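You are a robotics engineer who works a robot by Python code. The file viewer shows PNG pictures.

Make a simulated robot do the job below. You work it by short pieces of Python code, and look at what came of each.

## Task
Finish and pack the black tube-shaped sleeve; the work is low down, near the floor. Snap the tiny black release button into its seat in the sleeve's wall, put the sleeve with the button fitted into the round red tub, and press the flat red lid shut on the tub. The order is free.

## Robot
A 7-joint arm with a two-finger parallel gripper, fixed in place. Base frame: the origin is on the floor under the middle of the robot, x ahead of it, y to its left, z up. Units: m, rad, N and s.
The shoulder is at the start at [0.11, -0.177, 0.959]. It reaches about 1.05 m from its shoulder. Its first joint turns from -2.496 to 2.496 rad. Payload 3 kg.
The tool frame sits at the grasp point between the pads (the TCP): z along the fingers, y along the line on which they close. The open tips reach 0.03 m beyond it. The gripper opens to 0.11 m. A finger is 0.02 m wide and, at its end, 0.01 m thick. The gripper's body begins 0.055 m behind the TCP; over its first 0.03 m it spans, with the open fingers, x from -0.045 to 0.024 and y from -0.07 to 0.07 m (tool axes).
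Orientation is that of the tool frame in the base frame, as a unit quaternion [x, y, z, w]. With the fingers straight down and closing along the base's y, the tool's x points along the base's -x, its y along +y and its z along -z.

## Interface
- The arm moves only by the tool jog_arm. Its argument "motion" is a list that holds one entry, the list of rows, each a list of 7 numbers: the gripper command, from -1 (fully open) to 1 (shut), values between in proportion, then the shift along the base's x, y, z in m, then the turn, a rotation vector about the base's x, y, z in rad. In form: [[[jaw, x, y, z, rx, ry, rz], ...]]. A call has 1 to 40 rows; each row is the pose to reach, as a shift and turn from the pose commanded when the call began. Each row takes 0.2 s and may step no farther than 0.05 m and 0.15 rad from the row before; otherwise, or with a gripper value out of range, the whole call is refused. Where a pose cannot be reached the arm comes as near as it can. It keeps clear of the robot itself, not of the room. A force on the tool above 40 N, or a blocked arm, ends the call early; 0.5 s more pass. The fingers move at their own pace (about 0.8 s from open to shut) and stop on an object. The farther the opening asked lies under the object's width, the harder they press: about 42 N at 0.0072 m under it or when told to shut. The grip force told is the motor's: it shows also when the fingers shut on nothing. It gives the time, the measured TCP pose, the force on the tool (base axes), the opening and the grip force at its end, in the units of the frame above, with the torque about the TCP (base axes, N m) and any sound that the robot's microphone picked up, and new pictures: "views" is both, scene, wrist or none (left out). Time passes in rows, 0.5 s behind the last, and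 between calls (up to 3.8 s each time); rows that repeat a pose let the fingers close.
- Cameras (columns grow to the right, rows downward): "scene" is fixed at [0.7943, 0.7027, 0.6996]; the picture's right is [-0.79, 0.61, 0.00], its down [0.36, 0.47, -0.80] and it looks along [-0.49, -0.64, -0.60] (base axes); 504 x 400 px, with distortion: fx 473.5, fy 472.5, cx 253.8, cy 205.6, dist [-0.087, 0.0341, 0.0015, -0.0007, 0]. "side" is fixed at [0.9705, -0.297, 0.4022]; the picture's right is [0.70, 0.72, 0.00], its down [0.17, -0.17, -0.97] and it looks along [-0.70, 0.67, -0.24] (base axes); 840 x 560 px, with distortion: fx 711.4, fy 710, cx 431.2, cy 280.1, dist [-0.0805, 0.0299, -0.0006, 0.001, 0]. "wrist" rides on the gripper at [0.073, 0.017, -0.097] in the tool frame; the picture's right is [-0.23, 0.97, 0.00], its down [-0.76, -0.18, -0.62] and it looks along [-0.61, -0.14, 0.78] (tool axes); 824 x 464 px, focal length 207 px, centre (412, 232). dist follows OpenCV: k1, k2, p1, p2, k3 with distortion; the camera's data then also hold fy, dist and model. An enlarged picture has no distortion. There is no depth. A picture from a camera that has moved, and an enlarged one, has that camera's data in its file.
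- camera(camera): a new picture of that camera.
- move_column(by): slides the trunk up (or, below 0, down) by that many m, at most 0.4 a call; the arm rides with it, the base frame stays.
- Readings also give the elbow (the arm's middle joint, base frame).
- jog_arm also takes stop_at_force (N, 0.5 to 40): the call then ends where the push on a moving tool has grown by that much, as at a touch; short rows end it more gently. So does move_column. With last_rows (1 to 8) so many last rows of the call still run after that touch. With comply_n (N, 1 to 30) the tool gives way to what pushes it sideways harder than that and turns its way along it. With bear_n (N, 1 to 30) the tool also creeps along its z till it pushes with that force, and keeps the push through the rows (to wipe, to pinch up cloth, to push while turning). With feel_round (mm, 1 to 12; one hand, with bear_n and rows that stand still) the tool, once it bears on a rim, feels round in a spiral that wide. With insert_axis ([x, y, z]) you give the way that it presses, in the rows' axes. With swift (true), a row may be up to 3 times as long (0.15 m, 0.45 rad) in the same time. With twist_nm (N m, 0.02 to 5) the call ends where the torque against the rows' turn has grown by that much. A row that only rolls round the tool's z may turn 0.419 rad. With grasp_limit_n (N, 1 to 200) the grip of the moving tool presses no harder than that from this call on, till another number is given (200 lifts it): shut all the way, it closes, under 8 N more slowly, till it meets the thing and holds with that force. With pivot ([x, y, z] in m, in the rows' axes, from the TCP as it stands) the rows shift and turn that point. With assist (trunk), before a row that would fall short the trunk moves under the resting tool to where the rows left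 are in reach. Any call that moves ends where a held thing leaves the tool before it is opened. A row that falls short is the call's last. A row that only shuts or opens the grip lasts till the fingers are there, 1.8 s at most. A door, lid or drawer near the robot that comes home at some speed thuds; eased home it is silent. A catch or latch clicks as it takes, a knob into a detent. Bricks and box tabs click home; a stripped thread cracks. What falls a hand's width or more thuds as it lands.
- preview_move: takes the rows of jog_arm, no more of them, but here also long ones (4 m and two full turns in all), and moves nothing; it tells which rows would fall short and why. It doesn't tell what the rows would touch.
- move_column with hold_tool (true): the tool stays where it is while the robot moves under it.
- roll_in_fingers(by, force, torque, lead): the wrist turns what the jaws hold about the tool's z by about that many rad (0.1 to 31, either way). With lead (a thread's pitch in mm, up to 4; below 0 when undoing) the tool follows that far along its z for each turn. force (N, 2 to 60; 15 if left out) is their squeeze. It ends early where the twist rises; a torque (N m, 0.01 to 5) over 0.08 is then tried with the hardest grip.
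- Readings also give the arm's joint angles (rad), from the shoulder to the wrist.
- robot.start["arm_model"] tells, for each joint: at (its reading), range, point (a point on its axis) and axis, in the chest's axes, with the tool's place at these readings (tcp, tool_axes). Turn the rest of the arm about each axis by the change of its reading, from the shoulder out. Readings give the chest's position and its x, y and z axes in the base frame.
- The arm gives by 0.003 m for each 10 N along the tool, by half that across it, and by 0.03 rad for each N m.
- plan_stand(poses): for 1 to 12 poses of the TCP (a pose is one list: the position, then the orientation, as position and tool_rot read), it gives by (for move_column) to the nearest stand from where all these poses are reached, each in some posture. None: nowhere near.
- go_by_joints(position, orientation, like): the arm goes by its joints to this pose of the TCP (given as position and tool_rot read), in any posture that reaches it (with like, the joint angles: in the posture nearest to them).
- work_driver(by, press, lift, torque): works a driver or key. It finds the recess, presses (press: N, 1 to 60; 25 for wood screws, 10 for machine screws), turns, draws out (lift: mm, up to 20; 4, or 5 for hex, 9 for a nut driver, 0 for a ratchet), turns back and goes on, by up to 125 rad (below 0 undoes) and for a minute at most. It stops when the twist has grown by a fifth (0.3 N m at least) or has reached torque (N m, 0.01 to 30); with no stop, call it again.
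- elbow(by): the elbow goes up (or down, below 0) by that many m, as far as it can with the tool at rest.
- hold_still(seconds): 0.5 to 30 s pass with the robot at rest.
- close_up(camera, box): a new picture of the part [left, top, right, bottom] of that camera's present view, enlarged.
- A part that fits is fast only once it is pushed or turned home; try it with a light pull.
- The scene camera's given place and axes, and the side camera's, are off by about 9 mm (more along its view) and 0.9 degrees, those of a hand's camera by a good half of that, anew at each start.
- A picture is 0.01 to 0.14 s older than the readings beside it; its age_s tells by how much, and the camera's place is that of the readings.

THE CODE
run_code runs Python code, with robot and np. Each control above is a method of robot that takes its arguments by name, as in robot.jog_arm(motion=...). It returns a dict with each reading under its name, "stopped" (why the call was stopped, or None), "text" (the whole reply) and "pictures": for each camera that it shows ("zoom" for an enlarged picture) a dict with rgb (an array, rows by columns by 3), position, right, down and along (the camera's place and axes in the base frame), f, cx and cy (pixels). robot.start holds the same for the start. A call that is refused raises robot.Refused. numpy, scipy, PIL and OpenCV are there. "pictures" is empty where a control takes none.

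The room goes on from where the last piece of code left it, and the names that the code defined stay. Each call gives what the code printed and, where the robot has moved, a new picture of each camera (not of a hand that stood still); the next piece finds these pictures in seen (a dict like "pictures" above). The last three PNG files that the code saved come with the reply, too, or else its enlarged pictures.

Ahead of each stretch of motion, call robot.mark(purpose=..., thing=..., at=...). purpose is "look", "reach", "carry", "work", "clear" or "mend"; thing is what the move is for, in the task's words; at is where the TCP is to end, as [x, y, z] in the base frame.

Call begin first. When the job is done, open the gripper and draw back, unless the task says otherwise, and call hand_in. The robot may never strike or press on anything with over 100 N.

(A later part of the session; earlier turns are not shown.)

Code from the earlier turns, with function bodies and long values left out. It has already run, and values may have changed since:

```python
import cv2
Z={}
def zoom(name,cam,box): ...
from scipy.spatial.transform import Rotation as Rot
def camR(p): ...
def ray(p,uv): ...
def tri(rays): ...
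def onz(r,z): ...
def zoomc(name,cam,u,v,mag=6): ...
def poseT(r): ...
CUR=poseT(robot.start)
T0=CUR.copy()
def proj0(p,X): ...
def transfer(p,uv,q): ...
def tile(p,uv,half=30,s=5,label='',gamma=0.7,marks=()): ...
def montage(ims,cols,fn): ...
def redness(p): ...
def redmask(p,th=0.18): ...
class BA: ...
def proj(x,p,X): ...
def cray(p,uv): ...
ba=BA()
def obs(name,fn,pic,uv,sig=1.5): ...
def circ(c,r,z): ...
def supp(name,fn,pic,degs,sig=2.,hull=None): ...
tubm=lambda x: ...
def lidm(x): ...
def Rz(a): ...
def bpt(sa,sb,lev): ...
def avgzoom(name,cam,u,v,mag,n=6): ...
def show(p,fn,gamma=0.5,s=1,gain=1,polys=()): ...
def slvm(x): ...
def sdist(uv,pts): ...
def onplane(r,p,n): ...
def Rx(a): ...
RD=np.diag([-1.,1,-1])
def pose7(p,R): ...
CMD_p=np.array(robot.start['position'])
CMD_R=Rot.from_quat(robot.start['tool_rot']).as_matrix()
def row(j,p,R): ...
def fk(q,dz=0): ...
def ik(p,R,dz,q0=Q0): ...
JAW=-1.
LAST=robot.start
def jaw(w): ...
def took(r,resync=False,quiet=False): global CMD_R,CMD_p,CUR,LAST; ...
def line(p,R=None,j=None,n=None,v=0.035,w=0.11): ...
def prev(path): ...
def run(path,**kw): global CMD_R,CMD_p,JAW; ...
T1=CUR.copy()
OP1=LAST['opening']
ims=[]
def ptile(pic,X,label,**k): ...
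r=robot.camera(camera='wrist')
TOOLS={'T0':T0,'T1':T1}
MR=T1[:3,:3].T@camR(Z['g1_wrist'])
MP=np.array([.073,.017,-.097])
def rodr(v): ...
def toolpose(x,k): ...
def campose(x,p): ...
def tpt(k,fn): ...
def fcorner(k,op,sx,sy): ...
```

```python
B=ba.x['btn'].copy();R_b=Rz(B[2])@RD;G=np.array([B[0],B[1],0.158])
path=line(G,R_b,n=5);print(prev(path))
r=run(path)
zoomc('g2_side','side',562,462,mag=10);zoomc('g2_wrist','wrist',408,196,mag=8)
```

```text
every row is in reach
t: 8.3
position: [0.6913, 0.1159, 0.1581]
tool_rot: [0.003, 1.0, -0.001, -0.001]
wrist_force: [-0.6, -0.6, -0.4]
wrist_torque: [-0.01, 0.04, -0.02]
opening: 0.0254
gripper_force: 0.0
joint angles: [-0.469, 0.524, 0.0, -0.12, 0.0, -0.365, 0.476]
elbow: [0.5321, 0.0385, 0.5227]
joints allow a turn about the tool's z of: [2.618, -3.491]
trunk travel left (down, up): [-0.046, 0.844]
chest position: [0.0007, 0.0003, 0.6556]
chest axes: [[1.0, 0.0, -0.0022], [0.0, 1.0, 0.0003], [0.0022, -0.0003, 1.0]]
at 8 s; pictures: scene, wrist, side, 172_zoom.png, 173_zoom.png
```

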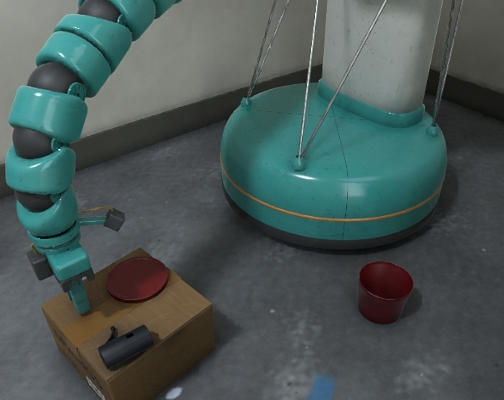

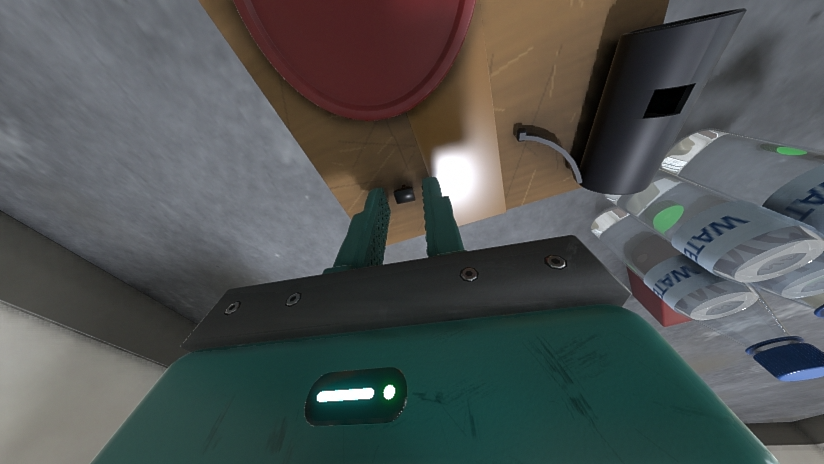

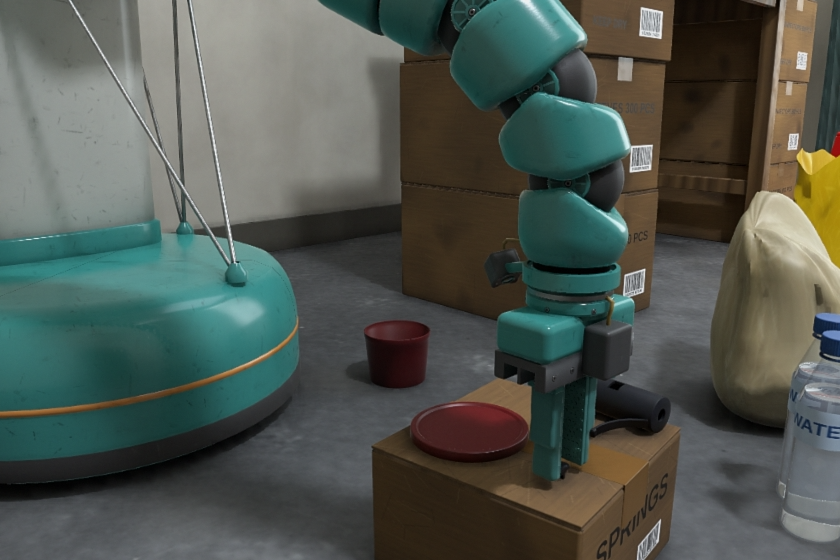

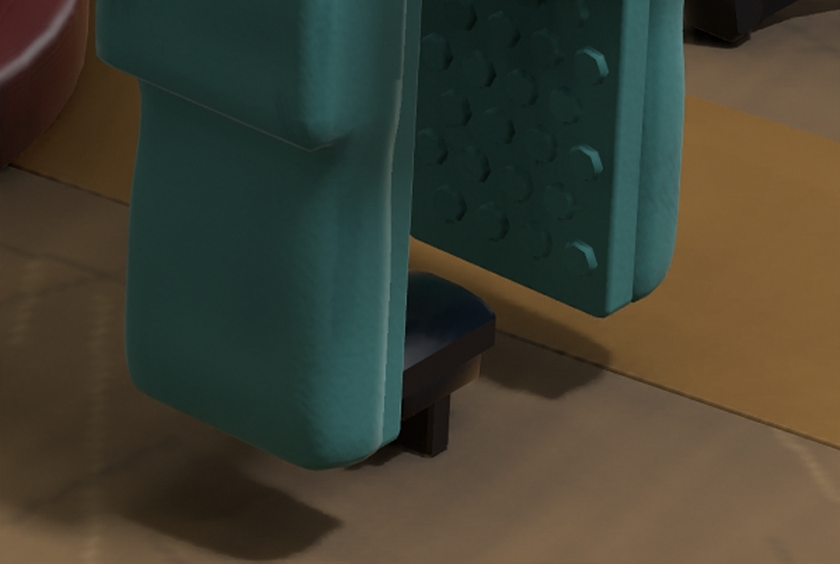

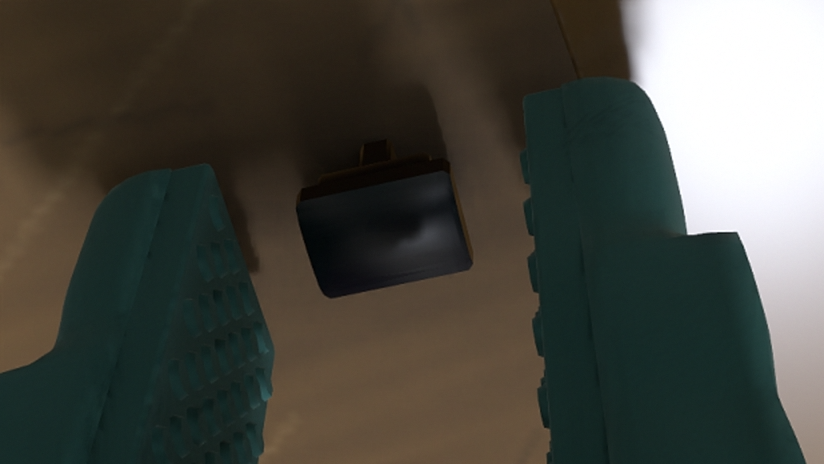

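```python
def newT(k,*pics):
    TOOLS[k]=CUR.copy(); ba.var(k,np.zeros(6),[.002]*3+[.0006]*3)
    for n in pics: Z[n]['tk']=k
newT('T2','g2_wrist')
for pic,uv,sx,sy,sg in [('g2_side',(400,437),-1,-1,2),('g2_side',(604,319),-1,1,2)]: obs('f',fcorner('T2',OP1,sx,sy),pic,uv,sg)
for uv,sa,sb in (((298,205),-1,-1),((447,172),-1,1),((471,267),1,1),((327,297),1,-1)): obs('b',bpt(sa,sb,2),'g2_wrist',uv,2)
ba.solve(verbose=False)
print(ba.x['T2'],ba.x['T1'],ba.x['T0'],ba.x['fing'],ba.x['btn'],ba.x['zbox'],[np.round(r(ba.x),1) for n,r in ba.res[-6:]])
R,t=toolpose(ba.x,'T2')
print('cap underside centre in tool',R.T@(bpt(0,0,3)(ba.x)-t)*1000,'side top',R.T@(bpt(0,0,2)(ba.x)-t)*1000)
```

```text
[-0.0001  0.0001 -0.0002 -0.0006  0.0001  0.0004] [ 0.0002 -0.0001 -0.0012  0.0009  0.     -0.0002] [-0.0004 -0.      0.0009  0.0002 -0.0002 -0.0003] [0.0098 0.0008 0.03  ] [ 0.6906  0.1154 -0.0053] [0.1196] [array([-0.2,  0.5]), array([ 0. , -0.2]), array([-0.1, -0.8]), array([-0.1,  0.2]), array([-0.2,  0.5]), array([ 0.1, -0.2])]
cap underside centre in tool [ 0.0936 -0.5727 31.3093] side top [ 0.0982 -0.5774 29.051 ]
at 8 s; pictures: none, as the robot has not moved
```

```python
p=CMD_p+[0,-.0005,-.0008]
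r=run([(jaw(.021),p,R_b),(1,p,R_b)],grasp_limit_n=16)
zoomc('g3_side','side',562,462,mag=10);zoomc('g3_wrist','wrist',408,196,mag=8)
show(Z['g3_side'],'m1.png',.6);show(Z['g3_wrist'],'m2.png',.55)
```

```text
t: 10.0
position: [0.6905, 0.1145, 0.1567]
tool_rot: [0.003, 1.0, -0.002, 0.0]
wrist_force: [0.0, -1.0, 1.6]
wrist_torque: [-0.04, 0.03, 0.0]
opening: 0.013
gripper_force: 12.9
joint angles: [-0.469, 0.522, 0.0, -0.119, -0.005, -0.365, 0.478]
elbow: [0.5319, 0.0389, 0.5189]
joints allow a turn about the tool's z of: [2.618, -3.491]
trunk travel left (down, up): [-0.046, 0.844]
chest position: [0.0006, 0.0003, 0.6556]
chest axes: [[1.0, 0.0, -0.002], [0.0, 1.0, 0.0003], [0.002, -0.0003, 1.0]]
at 10 s; pictures: scene, wrist, side, m1.png, m2.png
```

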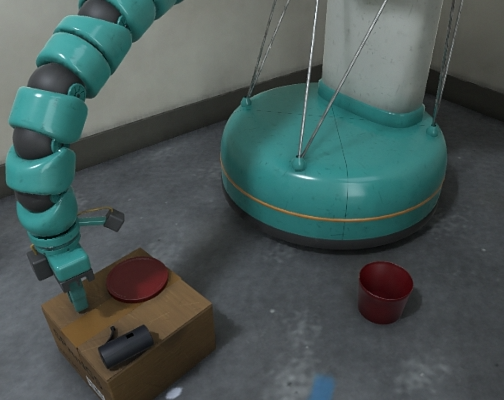

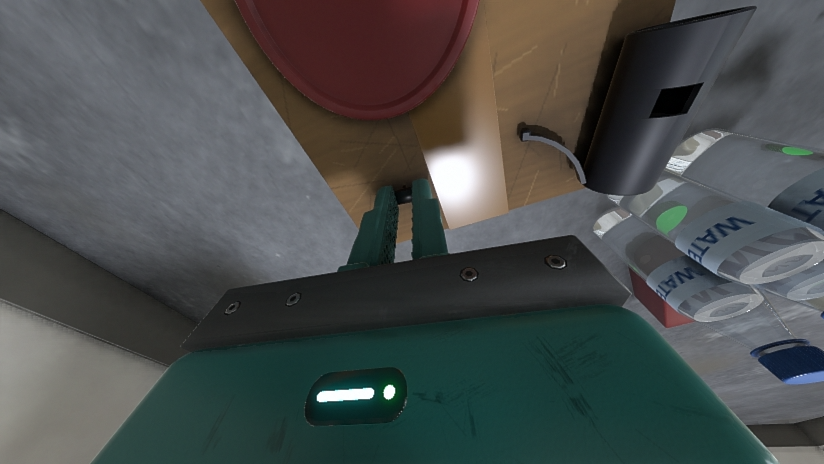

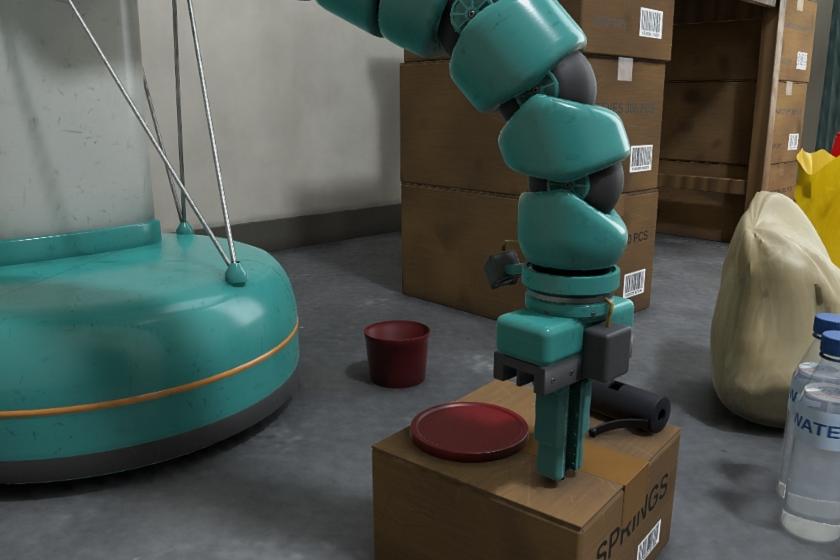

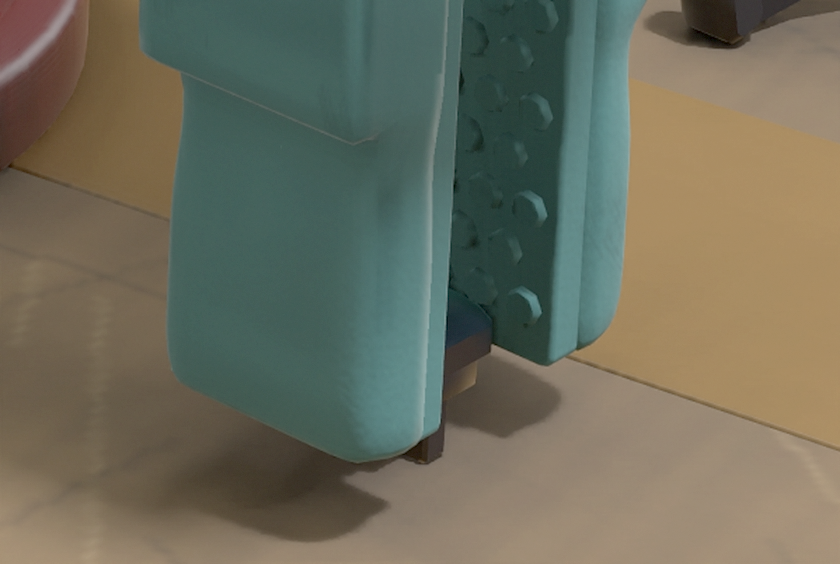

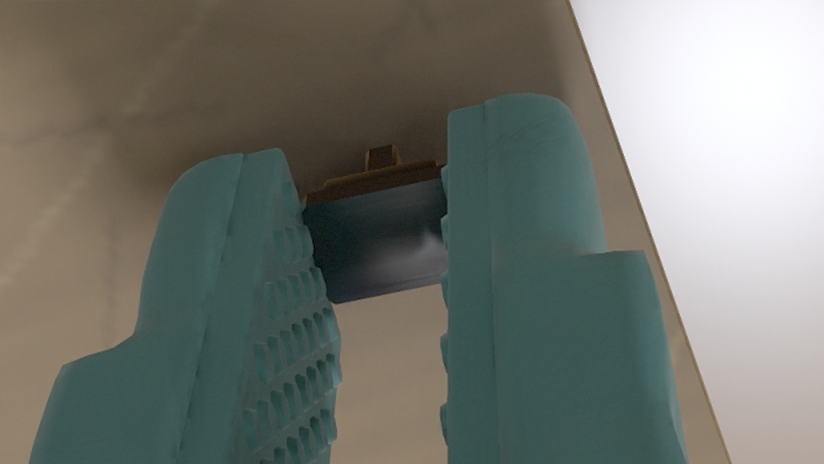

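```python
from scipy.special import comb
def bez(ctrl,R=None,j=None,n=10,rs=(0,1),js=None):
    R=CMD_R if R is None else R; j=JAW if j is None else j
    C=np.array([CMD_p]+list(ctrl),float);m=len(C)-1;u=np.linspace(0,1,400)
    P=sum(comb(m,i)*((1-u)**(m-i)*u**i)[:,None]*C[i] for i in range(m+1))
    L=np.r_[0,np.cumsum(np.linalg.norm(np.diff(P,axis=0),axis=1))];L/=L[-1]
    rv=Rot.from_matrix(R@CMD_R.T).as_rotvec();out=[]
    for t in np.arange(1,n+1)/n:
        s=t*t*(3-2*t);a=np.clip((t-rs[0])/(rs[1]-rs[0]),0,1);a=0.5*a+0.5*a*a*(3-2*a)
        out.append((j if js is None or t>=js else JAW,np.array([np.interp(s,L,P[:,k]) for k in range(3)]),Rot.from_rotvec(rv*a).as_matrix()@CMD_R))
    return out
def holeframe():
    h=np.array([ba.x['h%d'%i] for i in range(4)])
    ax=h[2]+h[3]-h[0]-h[1];cr=h[1]+h[2]-h[0]-h[3]
    yaw=np.mean([np.arctan2(ax[1],ax[0]),np.arctan2(-cr[0],cr[1]),ba.x['slv'][2]]);tilt=np.arctan2(cr[2],np.hypot(cr[0],cr[1]))
    return h.mean(0),Rz(yaw)@Rx(tilt),yaw,tilt
Hc,HR,yaw,tilt=holeframe();print(Hc,yaw,np.degrees(tilt));N=HR[:,2];R_ins=HR@RD
hov=Hc+N*(0.0303+0.014)
path=bez([CMD_p+[0,0,.05],hov+[0.005,-.05,.02],hov],R_ins,n=11,rs=(.15,.95));print(prev(path))
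robot.mark(purpose='carry',thing='tiny black release button',at=list(Hc+N*.0303))
r=run(path)
zoomc('i1_side','side',615,372,mag=10);zoomc('i1_wrist','wrist',408,196,mag=8);zoomc('i1_scene','scene',128,328,mag=10)
newT('T4','i1_wrist')
show(Z['i1_side'],'m1.png',.55);show(Z['i1_wrist'],'m2.png',.5);show(Z['i1_scene'],'m3.png',.55,s=2)
```

```text
[0.6606 0.2419 0.1519] -0.03533888773353596 13.215266331528865
every row is in reach
t: 12.6
position: [0.6606, 0.2335, 0.1944]
tool_rot: [0.018, 0.993, 0.114, 0.002]
wrist_force: [0.5, -0.7, 0.5]
wrist_torque: [0.02, -0.01, -0.01]
opening: 0.013
gripper_force: 13.1
joint angles: [-0.532, 0.555, -0.026, -0.147, 0.232, -0.318, 0.497]
elbow: [0.5135, 0.0783, 0.553]
joints allow a turn about the tool's z of: [2.618, -3.665]
trunk travel left (down, up): [-0.046, 0.844]
chest position: [0.0007, 0.0005, 0.6556]
chest axes: [[1.0, 0.0, -0.0021], [0.0, 1.0, 0.0], [0.0021, 0.0, 1.0]]
at 13 s; pictures: scene, wrist, side, m1.png, m2.png, m3.png
```

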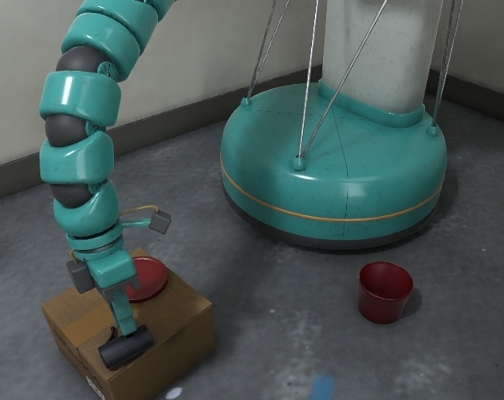

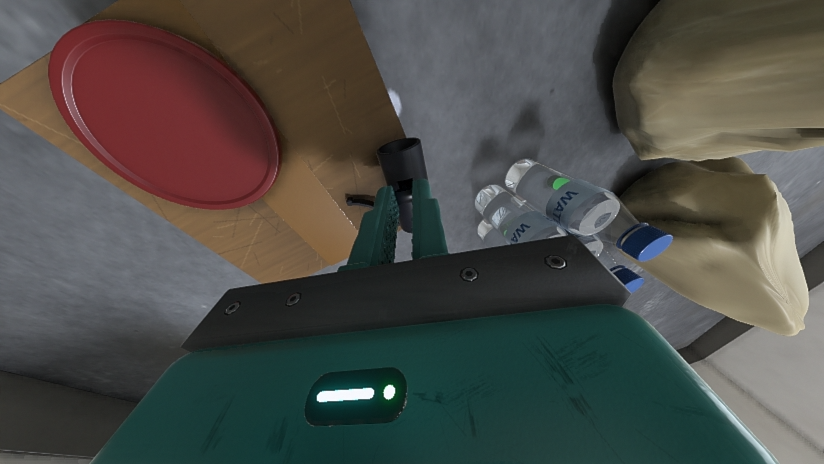

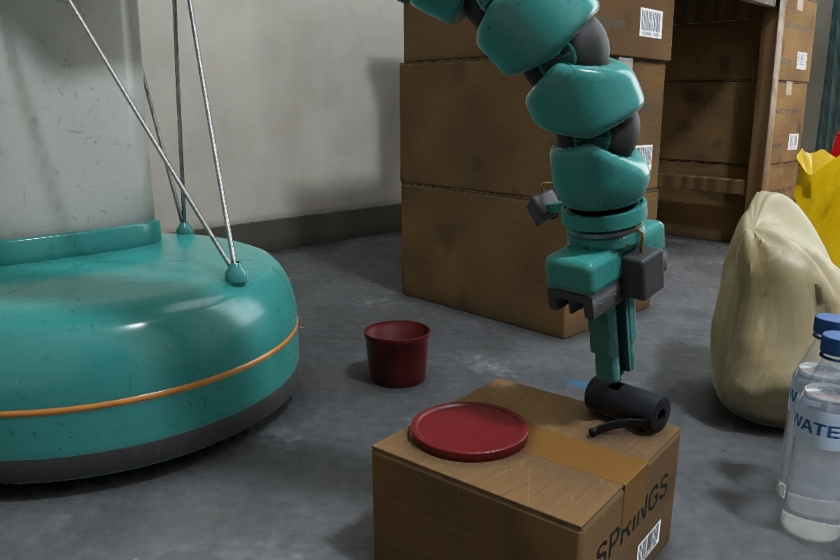

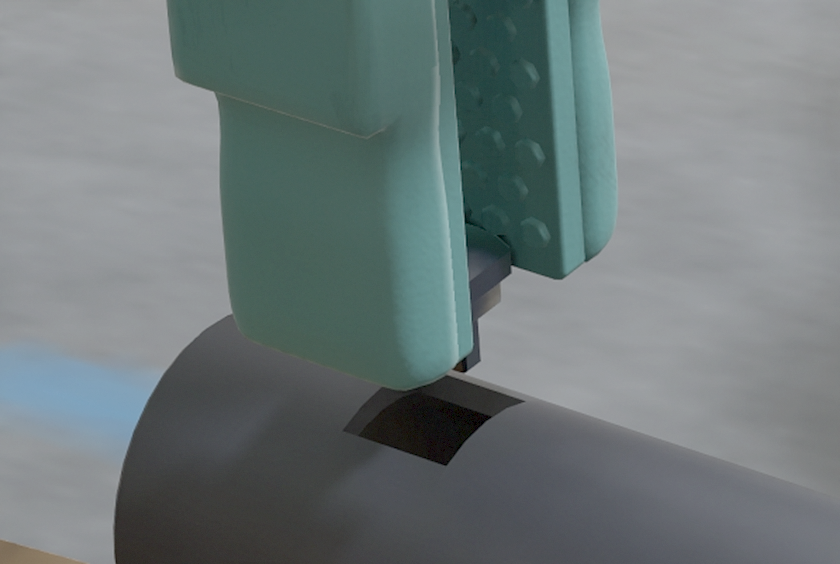

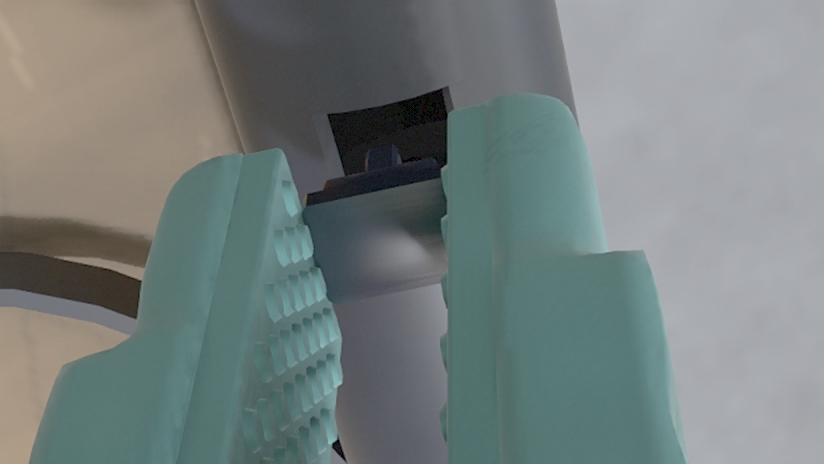

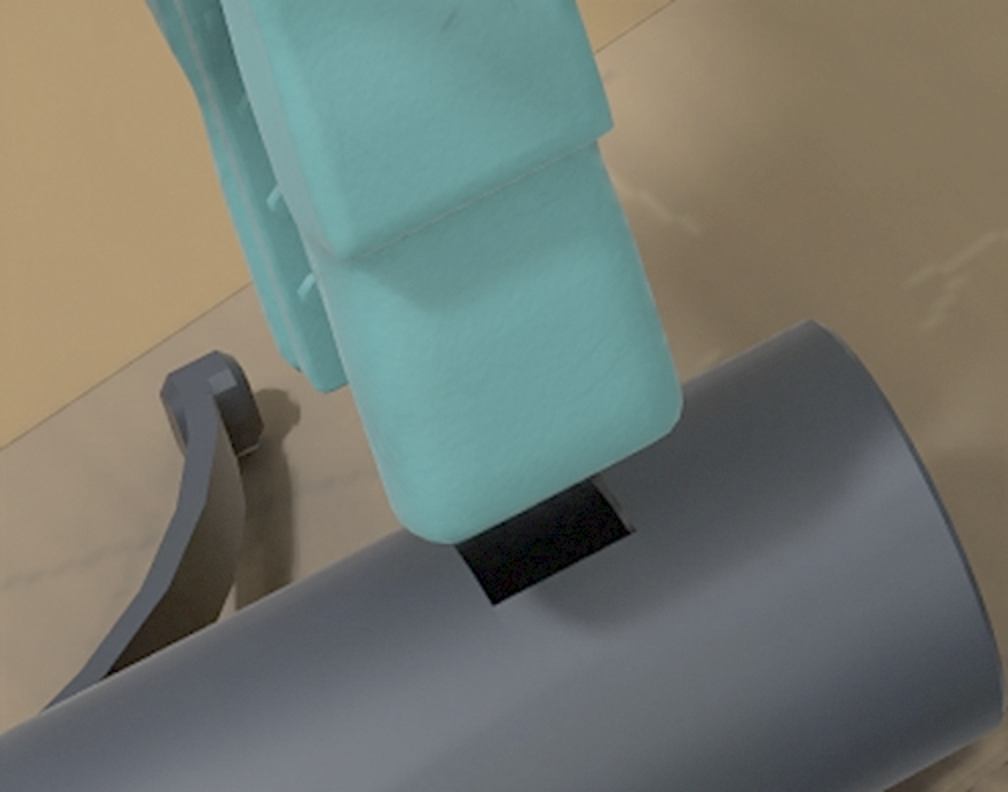

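```python
OP4=LAST['opening'];ba.var('bin',[0,0,.0303],[.002,.002,.002])
def binpt(k,sa,sb,lev): return tpt(k,lambda x:x['bin']+np.array([-sa*x['bdim'][0],sb*x['bdim'][1],-(x['bdim'][lev]-x['bdim'][3])]))
ims=[]
for pic,L in (('i1_side',[(-1,-1),(-1,1)]),('i1_wrist',[(1,-1),(1,1)]),('i1_scene',[(-1,-1)])):
    for sx,sy in L: ims.append(ptile(pic,fcorner('T4',OP4,sx,sy)(ba.x),'f%d%d'%(sx,sy)))
for sa,sb,l in ((-1,-1,2),(1,-1,2)): ims.append(ptile('i1_wrist',binpt('T4',sa,sb,l)(ba.x),'b%d%d'%(sa,sb),gamma=.45))
for sa,sb,l in ((1,1,2),(1,1,3)): ims.append(ptile('i1_side',binpt('T4',sa,sb,l)(ba.x),'b%d%d'%(sa,sb),gamma=.45))
for i in range(2): ims.append(ptile('i1_wrist',ba.x['h%d'%i],'h%d'%i,gamma=.5))
for i in (0,2,3): ims.append(ptile('i1_side',ba.x['h%d'%i],'h%d'%i,gamma=.5))
ims.append(ptile('i1_scene',ba.x['h2'],'h2',gamma=.5))
montage(ims,5,'m1.png')
```

```text
at 13 s; pictures: m1.png
```

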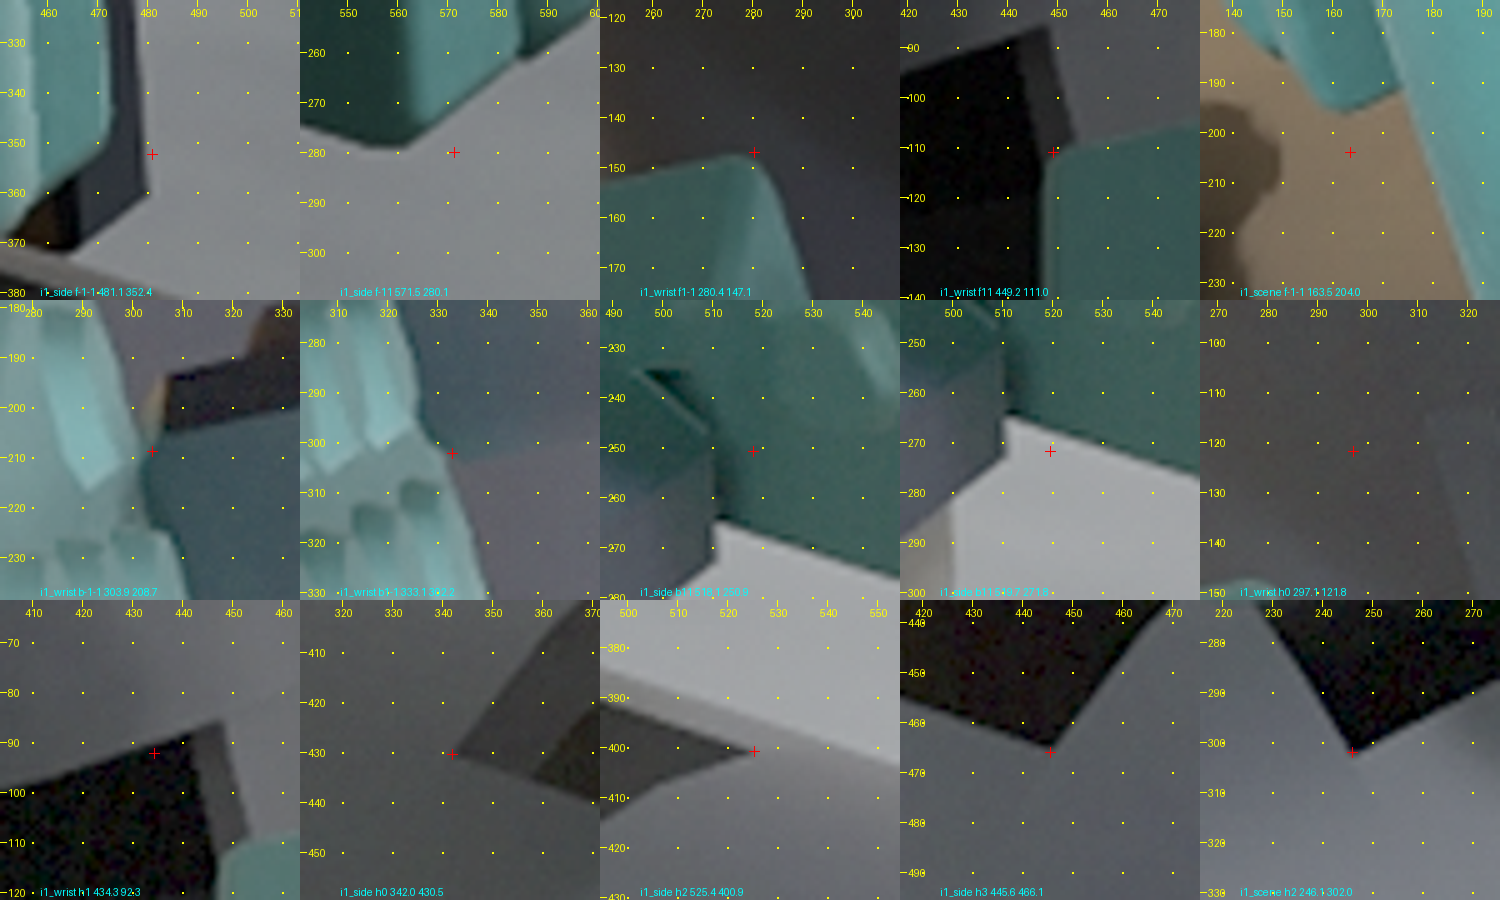

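```python
for pic,uv,sx,sy,sg in [('i1_side',(472.5,351),-1,-1,1.5),('i1_side',(562,280),-1,1,1.5),('i1_wrist',(281,146.5),1,-1,1.5),('i1_wrist',(447.5,110.5),1,1,1.5),('i1_scene',(160.5,197.5),-1,-1,2)]: obs('f',fcorner('T4',OP4,sx,sy),pic,uv,sg)
obs('bi',binpt('T4',-1,-1,2),'i1_wrist',(304,208),1.5);obs('bi',binpt('T4',1,-1,2),'i1_wrist',(333,302),2.5);obs('bi',binpt('T4',1,1,3),'i1_side',(510.5,271.5),1.5);obs('bi',binpt('T4',1,1,2),'i1_side',(509.5,250),2)
obs('h0',lambda x:x['h0'],'i1_wrist',(311,114),1.5);obs('h1',lambda x:x['h1'],'i1_wrist',(447.7,85.3),1.5)
for k in TOOLS: ba.prior[k]=(np.zeros(6),np.array([.002]*3+[.0008]*3))
ba.solve(verbose=False)
print([ba.x[k] for k in TOOLS],ba.x['bin'],[np.round(r(ba.x),1) for n,r in ba.res[-11:]])
Hc,HR,yaw,tilt=holeframe();N=HR[:,2]
R,t=toolpose(ba.x,'T4');off=HR.T@(R@ba.x['bin']+t-Hc);print('button in seat frame',off*1000,'rot',Rot.from_matrix((HR@RD).T@R).as_rotvec())
```

```text
[array([-0.0005,  0.    ,  0.0007,  0.0001,  0.0001, -0.0003]), array([ 0.0005,  0.0001, -0.0011,  0.0008,  0.0004, -0.0002]), array([ 0.0001,  0.    , -0.0002, -0.0007,  0.0004,  0.0003]), array([-0.0003, -0.0001,  0.0001, -0.0001, -0.001 ,  0.0004])] [0.     0.     0.0302] [array([0. , 0.4]), array([ 0.4, -0.2]), array([-0.1,  0.1]), array([0.8, 0.2]), array([-0.5, -0.6]), array([-0.1,  0. ]), array([-0. , -0.2]), array([ 0.2, -0.1]), array([-0.1,  0.1]), array([-0. ,  0.5]), array([0.1, 0.2])]
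button in seat frame [ 0.2265  0.1956 13.7722] rot [ 0.0037 -0.0001  0.0001]
at 13 s; pictures: none, as the robot has not moved
```

```python
robot.mark(purpose='work',thing='tiny black release button',at=list(Hc+N*.0302))
p0=CMD_p.copy();lat=-HR[:,0]*off[0]-HR[:,1]*off[1]
path=[(1,p0+lat-N*d/1000,CMD_R) for d in (3,6.5,9.3,11,12,12.7,13.3,13.8,14.3,14.8,15.3)]
r=run(path,stop_at_force=5)
def look_ins(tag):
    zoomc(tag+'_side','side',620,392,mag=7);zoomc(tag+'_wrist','wrist',400,180,mag=5);zoomc(tag+'_scene','scene',126,342,mag=7)
    TOOLS[tag]=CUR.copy();Z[tag+'_wrist']['tk']=tag
    S=slvm(ba.x)
    show(Z[tag+'_side'],'m1.png',.55,s=1.5,polys=[S[:180],S[180:]]);show(Z[tag+'_wrist'],'m2.png',.5,s=1.5);show(Z[tag+'_scene'],'m3.png',.55,s=2,polys=[S[:180],S[180:]])
look_ins('i2')
```

```text
t: 15.1
position: [0.6624, 0.2347, 0.1831]
tool_rot: [0.018, 0.993, 0.114, 0.002]
wrist_force: [-0.1, 0.6, 0.6]
wrist_torque: [-0.02, 0.01, 0.01]
opening: 0.013
gripper_force: 12.7
joint angles: [-0.536, 0.534, -0.024, -0.124, 0.223, -0.328, 0.51]
elbow: [0.51, 0.0787, 0.5344]
joints allow a turn about the tool's z of: [2.443, -3.665]
trunk travel left (down, up): [-0.048, 0.842]
chest position: [0.0007, 0.0005, 0.6555]
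chest axes: [[1.0, 0.0, -0.0021], [0.0, 1.0, 0.0], [0.0021, 0.0, 1.0]]
heard: snap
stopped in row 10: the force on the tool changed by as much as was asked; the commanded pose now lies on the row's line, as far along as the tool got
at 15 s; pictures: scene, wrist, side, m1.png, m2.png, m3.png
```

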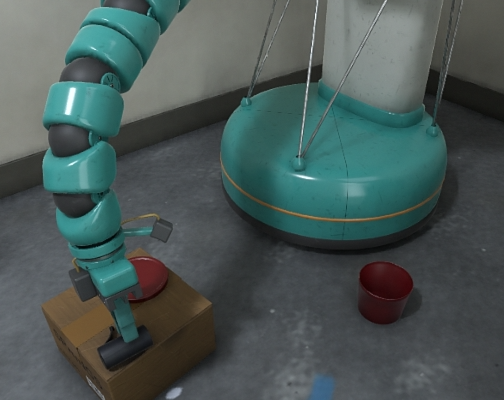

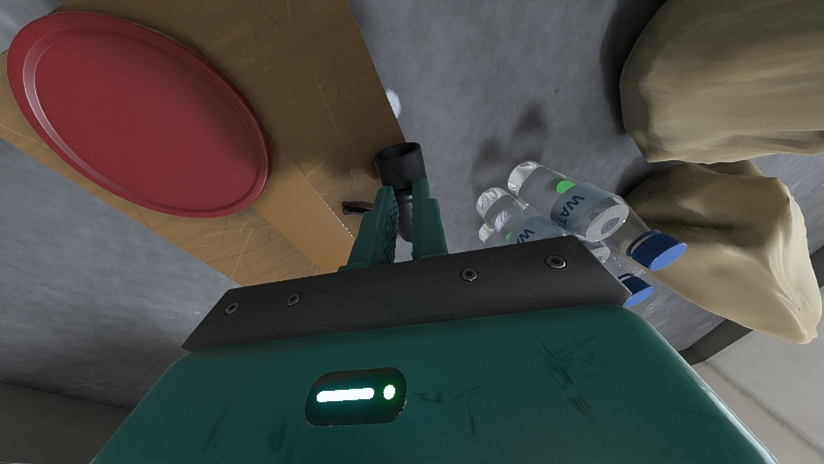

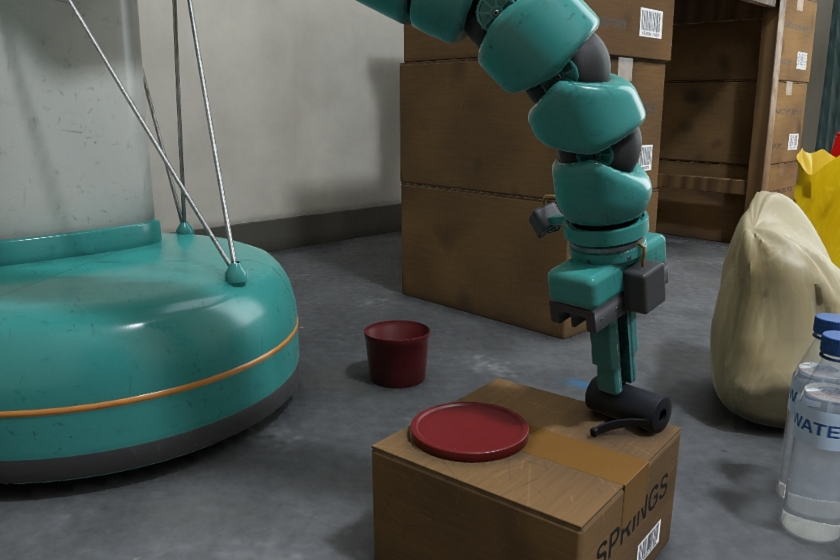

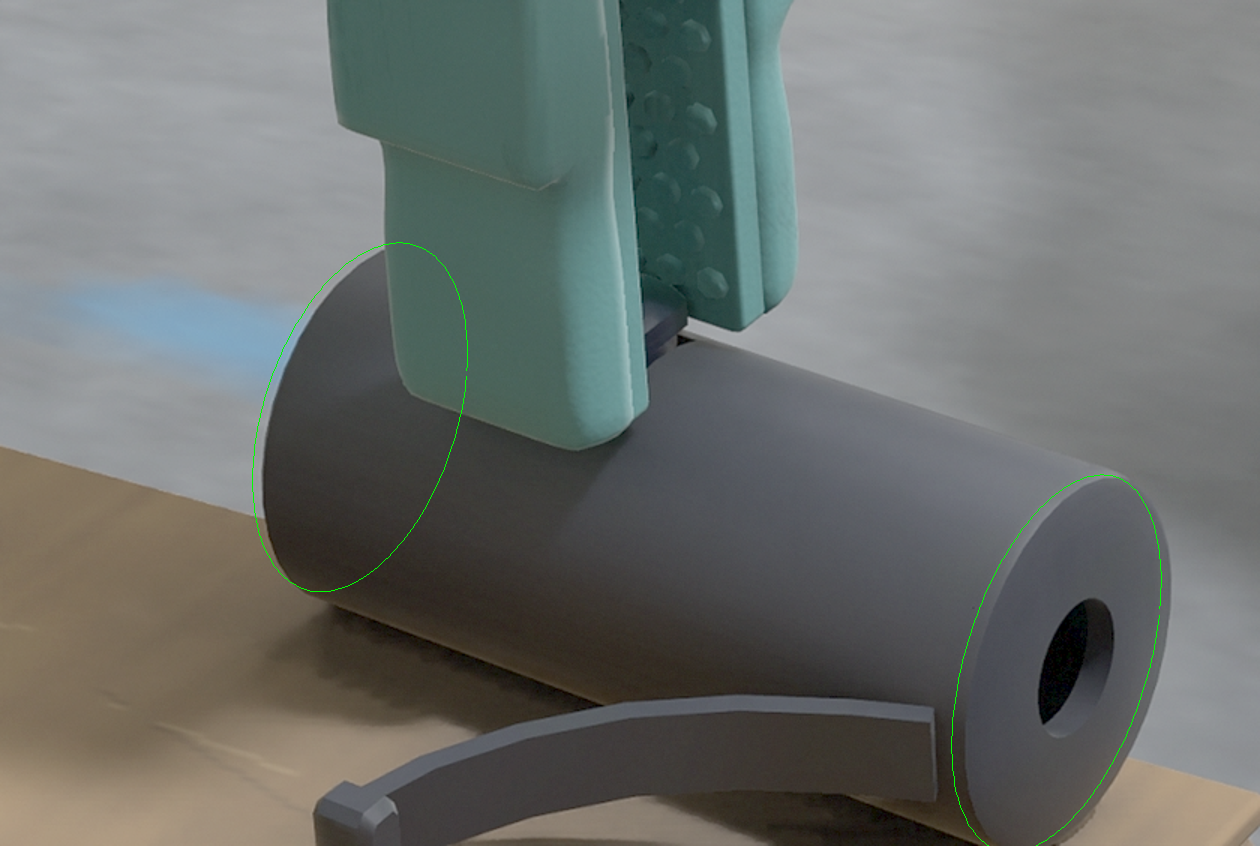

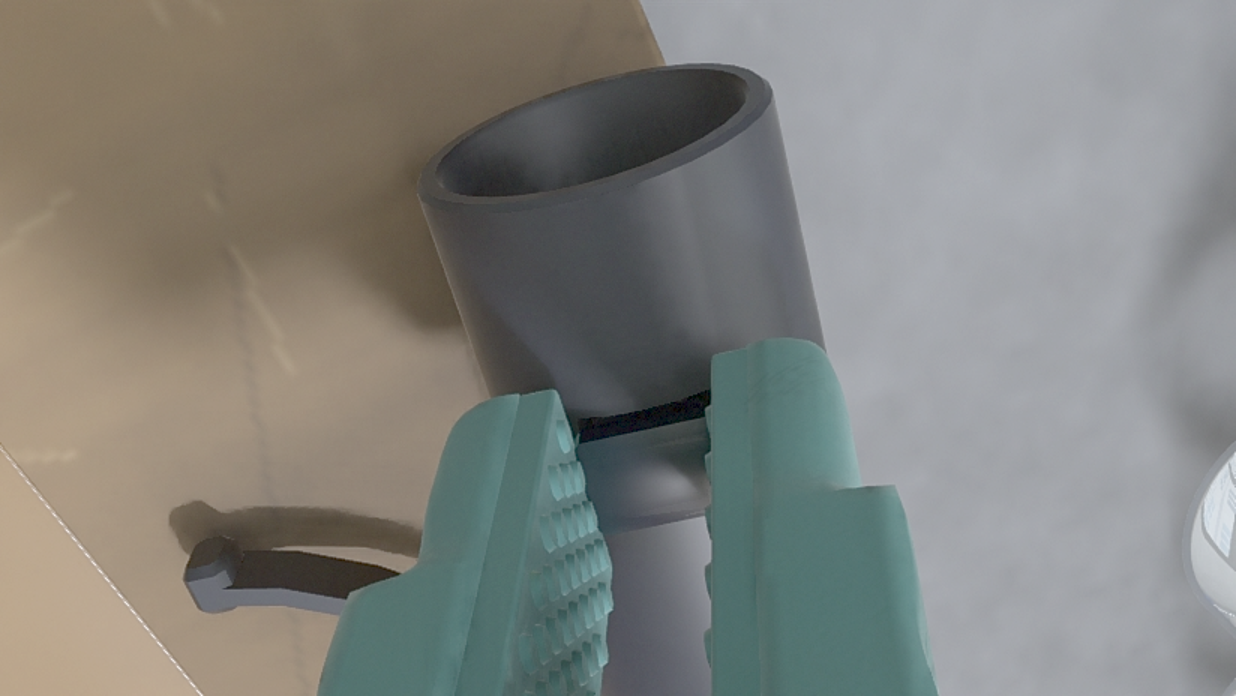

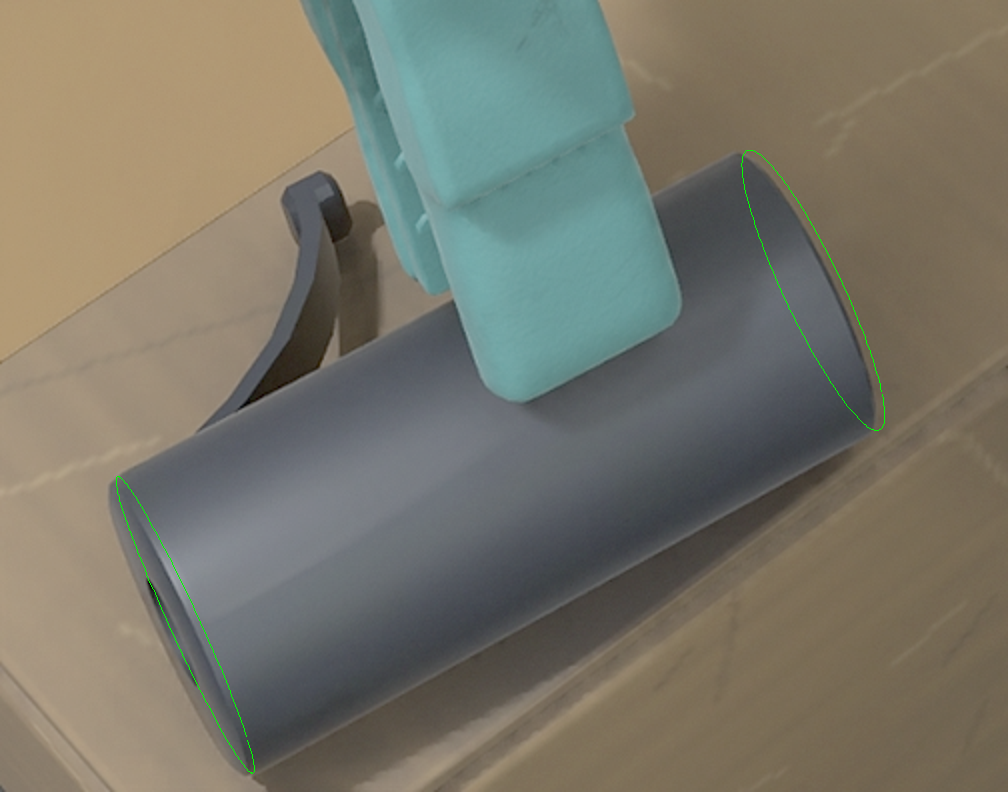

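```python
p0=CMD_p.copy();P_snap=p0.copy()
r=run([(1,p0-N*d/1000,CMD_R) for d in (.8,1.6,2.3,3,3.6,4.2)],stop_at_force=10)
print(HR.T@(CUR[:3,3]-p0)*1000)
look_ins('i3')
```

```text
t: 16.5
position: [0.6604, 0.2368, 0.1824]
tool_rot: [0.018, 0.993, 0.114, 0.002]
wrist_force: [-0.1, -2.3, 9.2]
wrist_torque: [0.01, 0.02, -0.02]
opening: 0.013
gripper_force: 12.8
joint angles: [-0.538, 0.532, -0.024, -0.12, 0.223, -0.33, 0.511]
elbow: [0.511, 0.0782, 0.5339]
joints allow a turn about the tool's z of: [2.443, -3.665]
trunk travel left (down, up): [-0.048, 0.842]
chest position: [0.0007, -0.0008, 0.6554]
chest axes: [[1.0, -0.0001, -0.0014], [0.0001, 1.0, 0.0003], [0.0014, -0.0003, 1.0]]
[-2.0744  1.8112 -1.1474]
at 17 s; pictures: scene, wrist, side, m1.png, m2.png, m3.png
```

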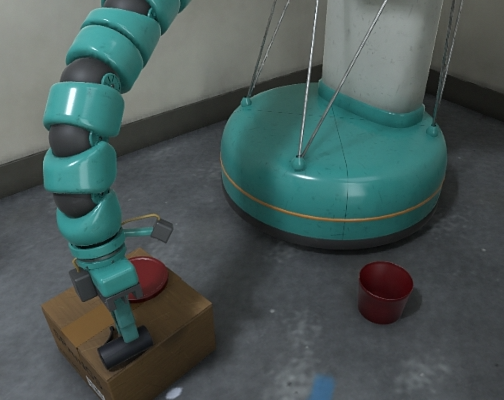

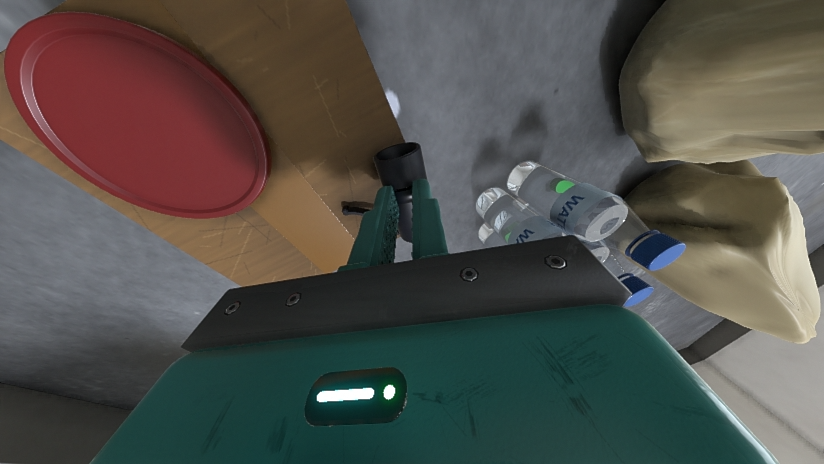

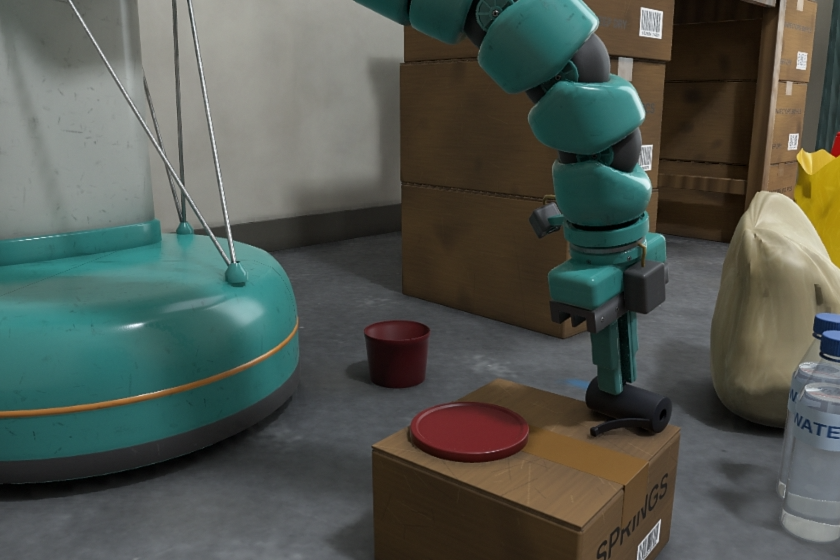

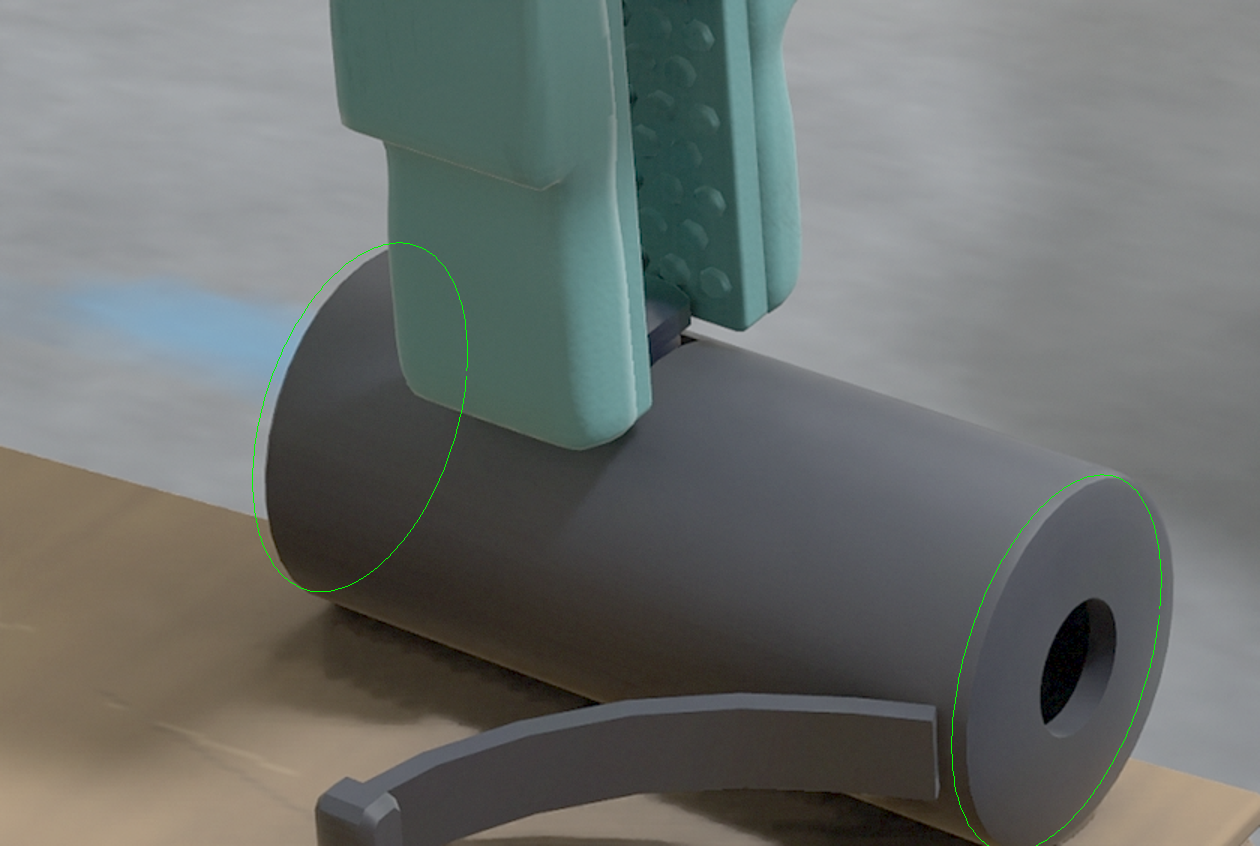

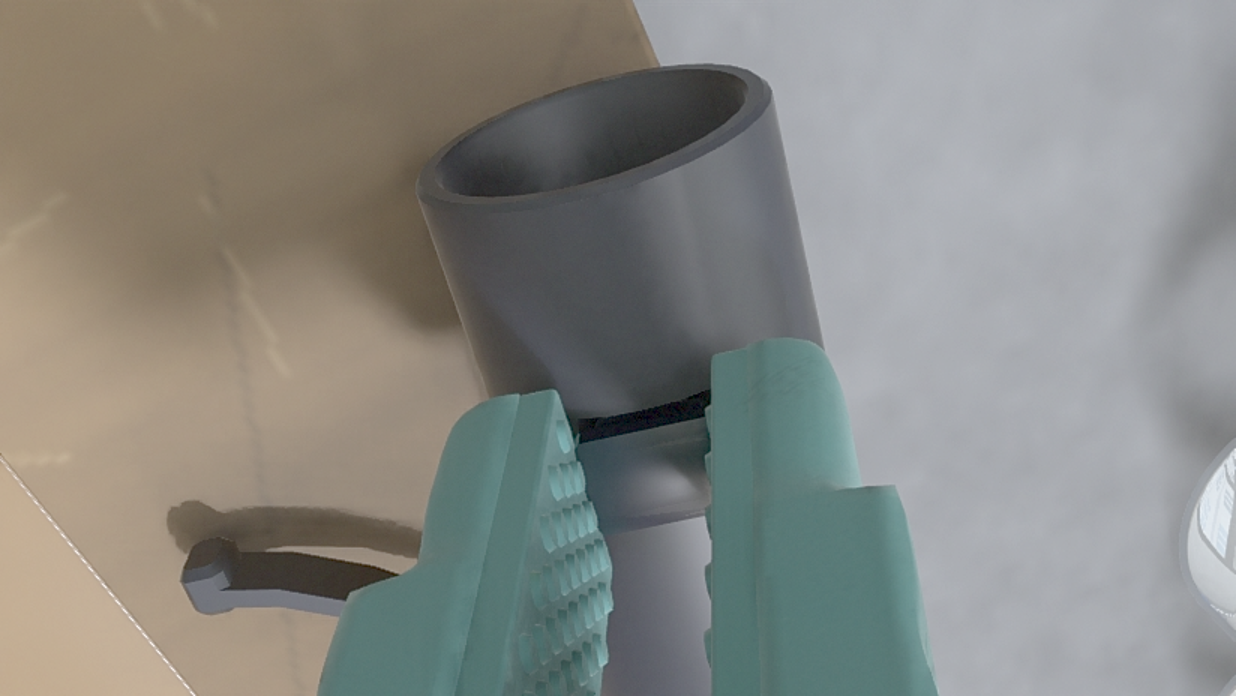

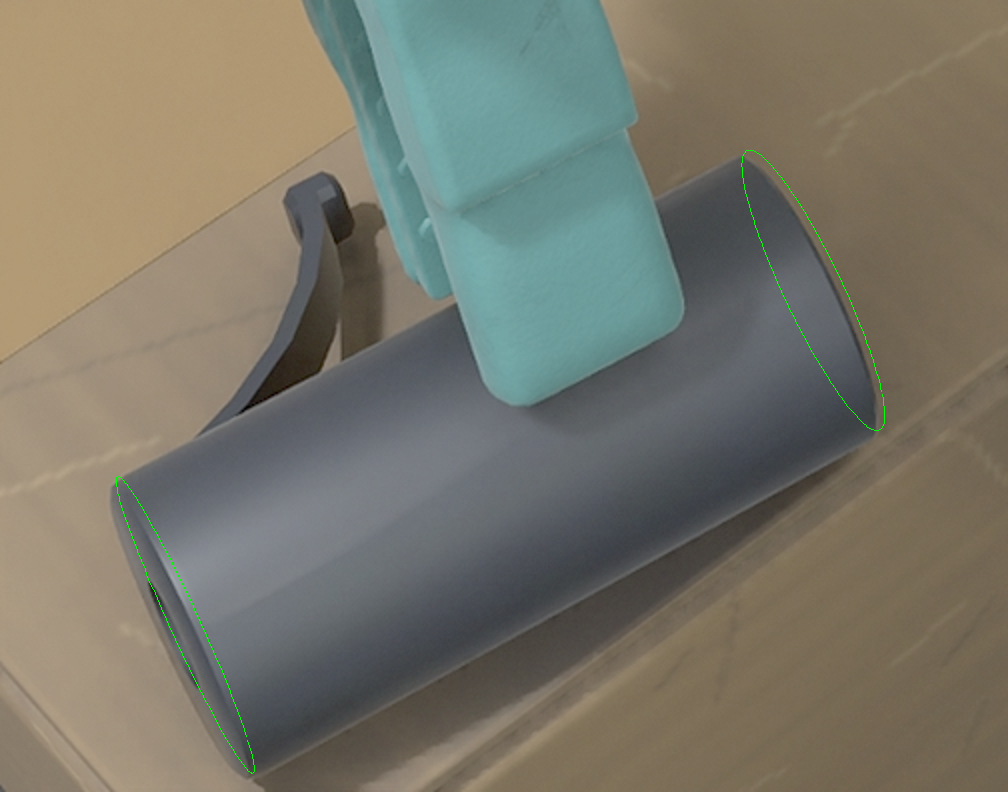

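```python
r=run([(1,P_snap-N*.002,CMD_R),(1,P_snap,CMD_R),(1,P_snap+[0,0,.002],CMD_R),(1,P_snap+[0,0,.0035],CMD_R)])
look_ins('i4')
```

```text
t: 17.9
position: [0.6603, 0.237, 0.1844]
tool_rot: [0.018, 0.993, 0.114, 0.002]
wrist_force: [-0.3, 0.0, -0.2]
wrist_torque: [0.0, -0.02, -0.01]
opening: 0.013
gripper_force: 13.1
joint angles: [-0.536, 0.538, -0.026, -0.127, 0.225, -0.326, 0.51]
elbow: [0.5117, 0.082, 0.5379]
joints allow a turn about the tool's z of: [2.443, -3.665]
trunk travel left (down, up): [-0.048, 0.842]
chest position: [0.0012, -0.0006, 0.6553]
chest axes: [[1.0, 0.0, -0.0022], [0.0, 1.0, 0.0], [0.0022, 0.0, 1.0]]
at 18 s; pictures: scene, wrist, side, m1.png, m2.png, m3.png
```

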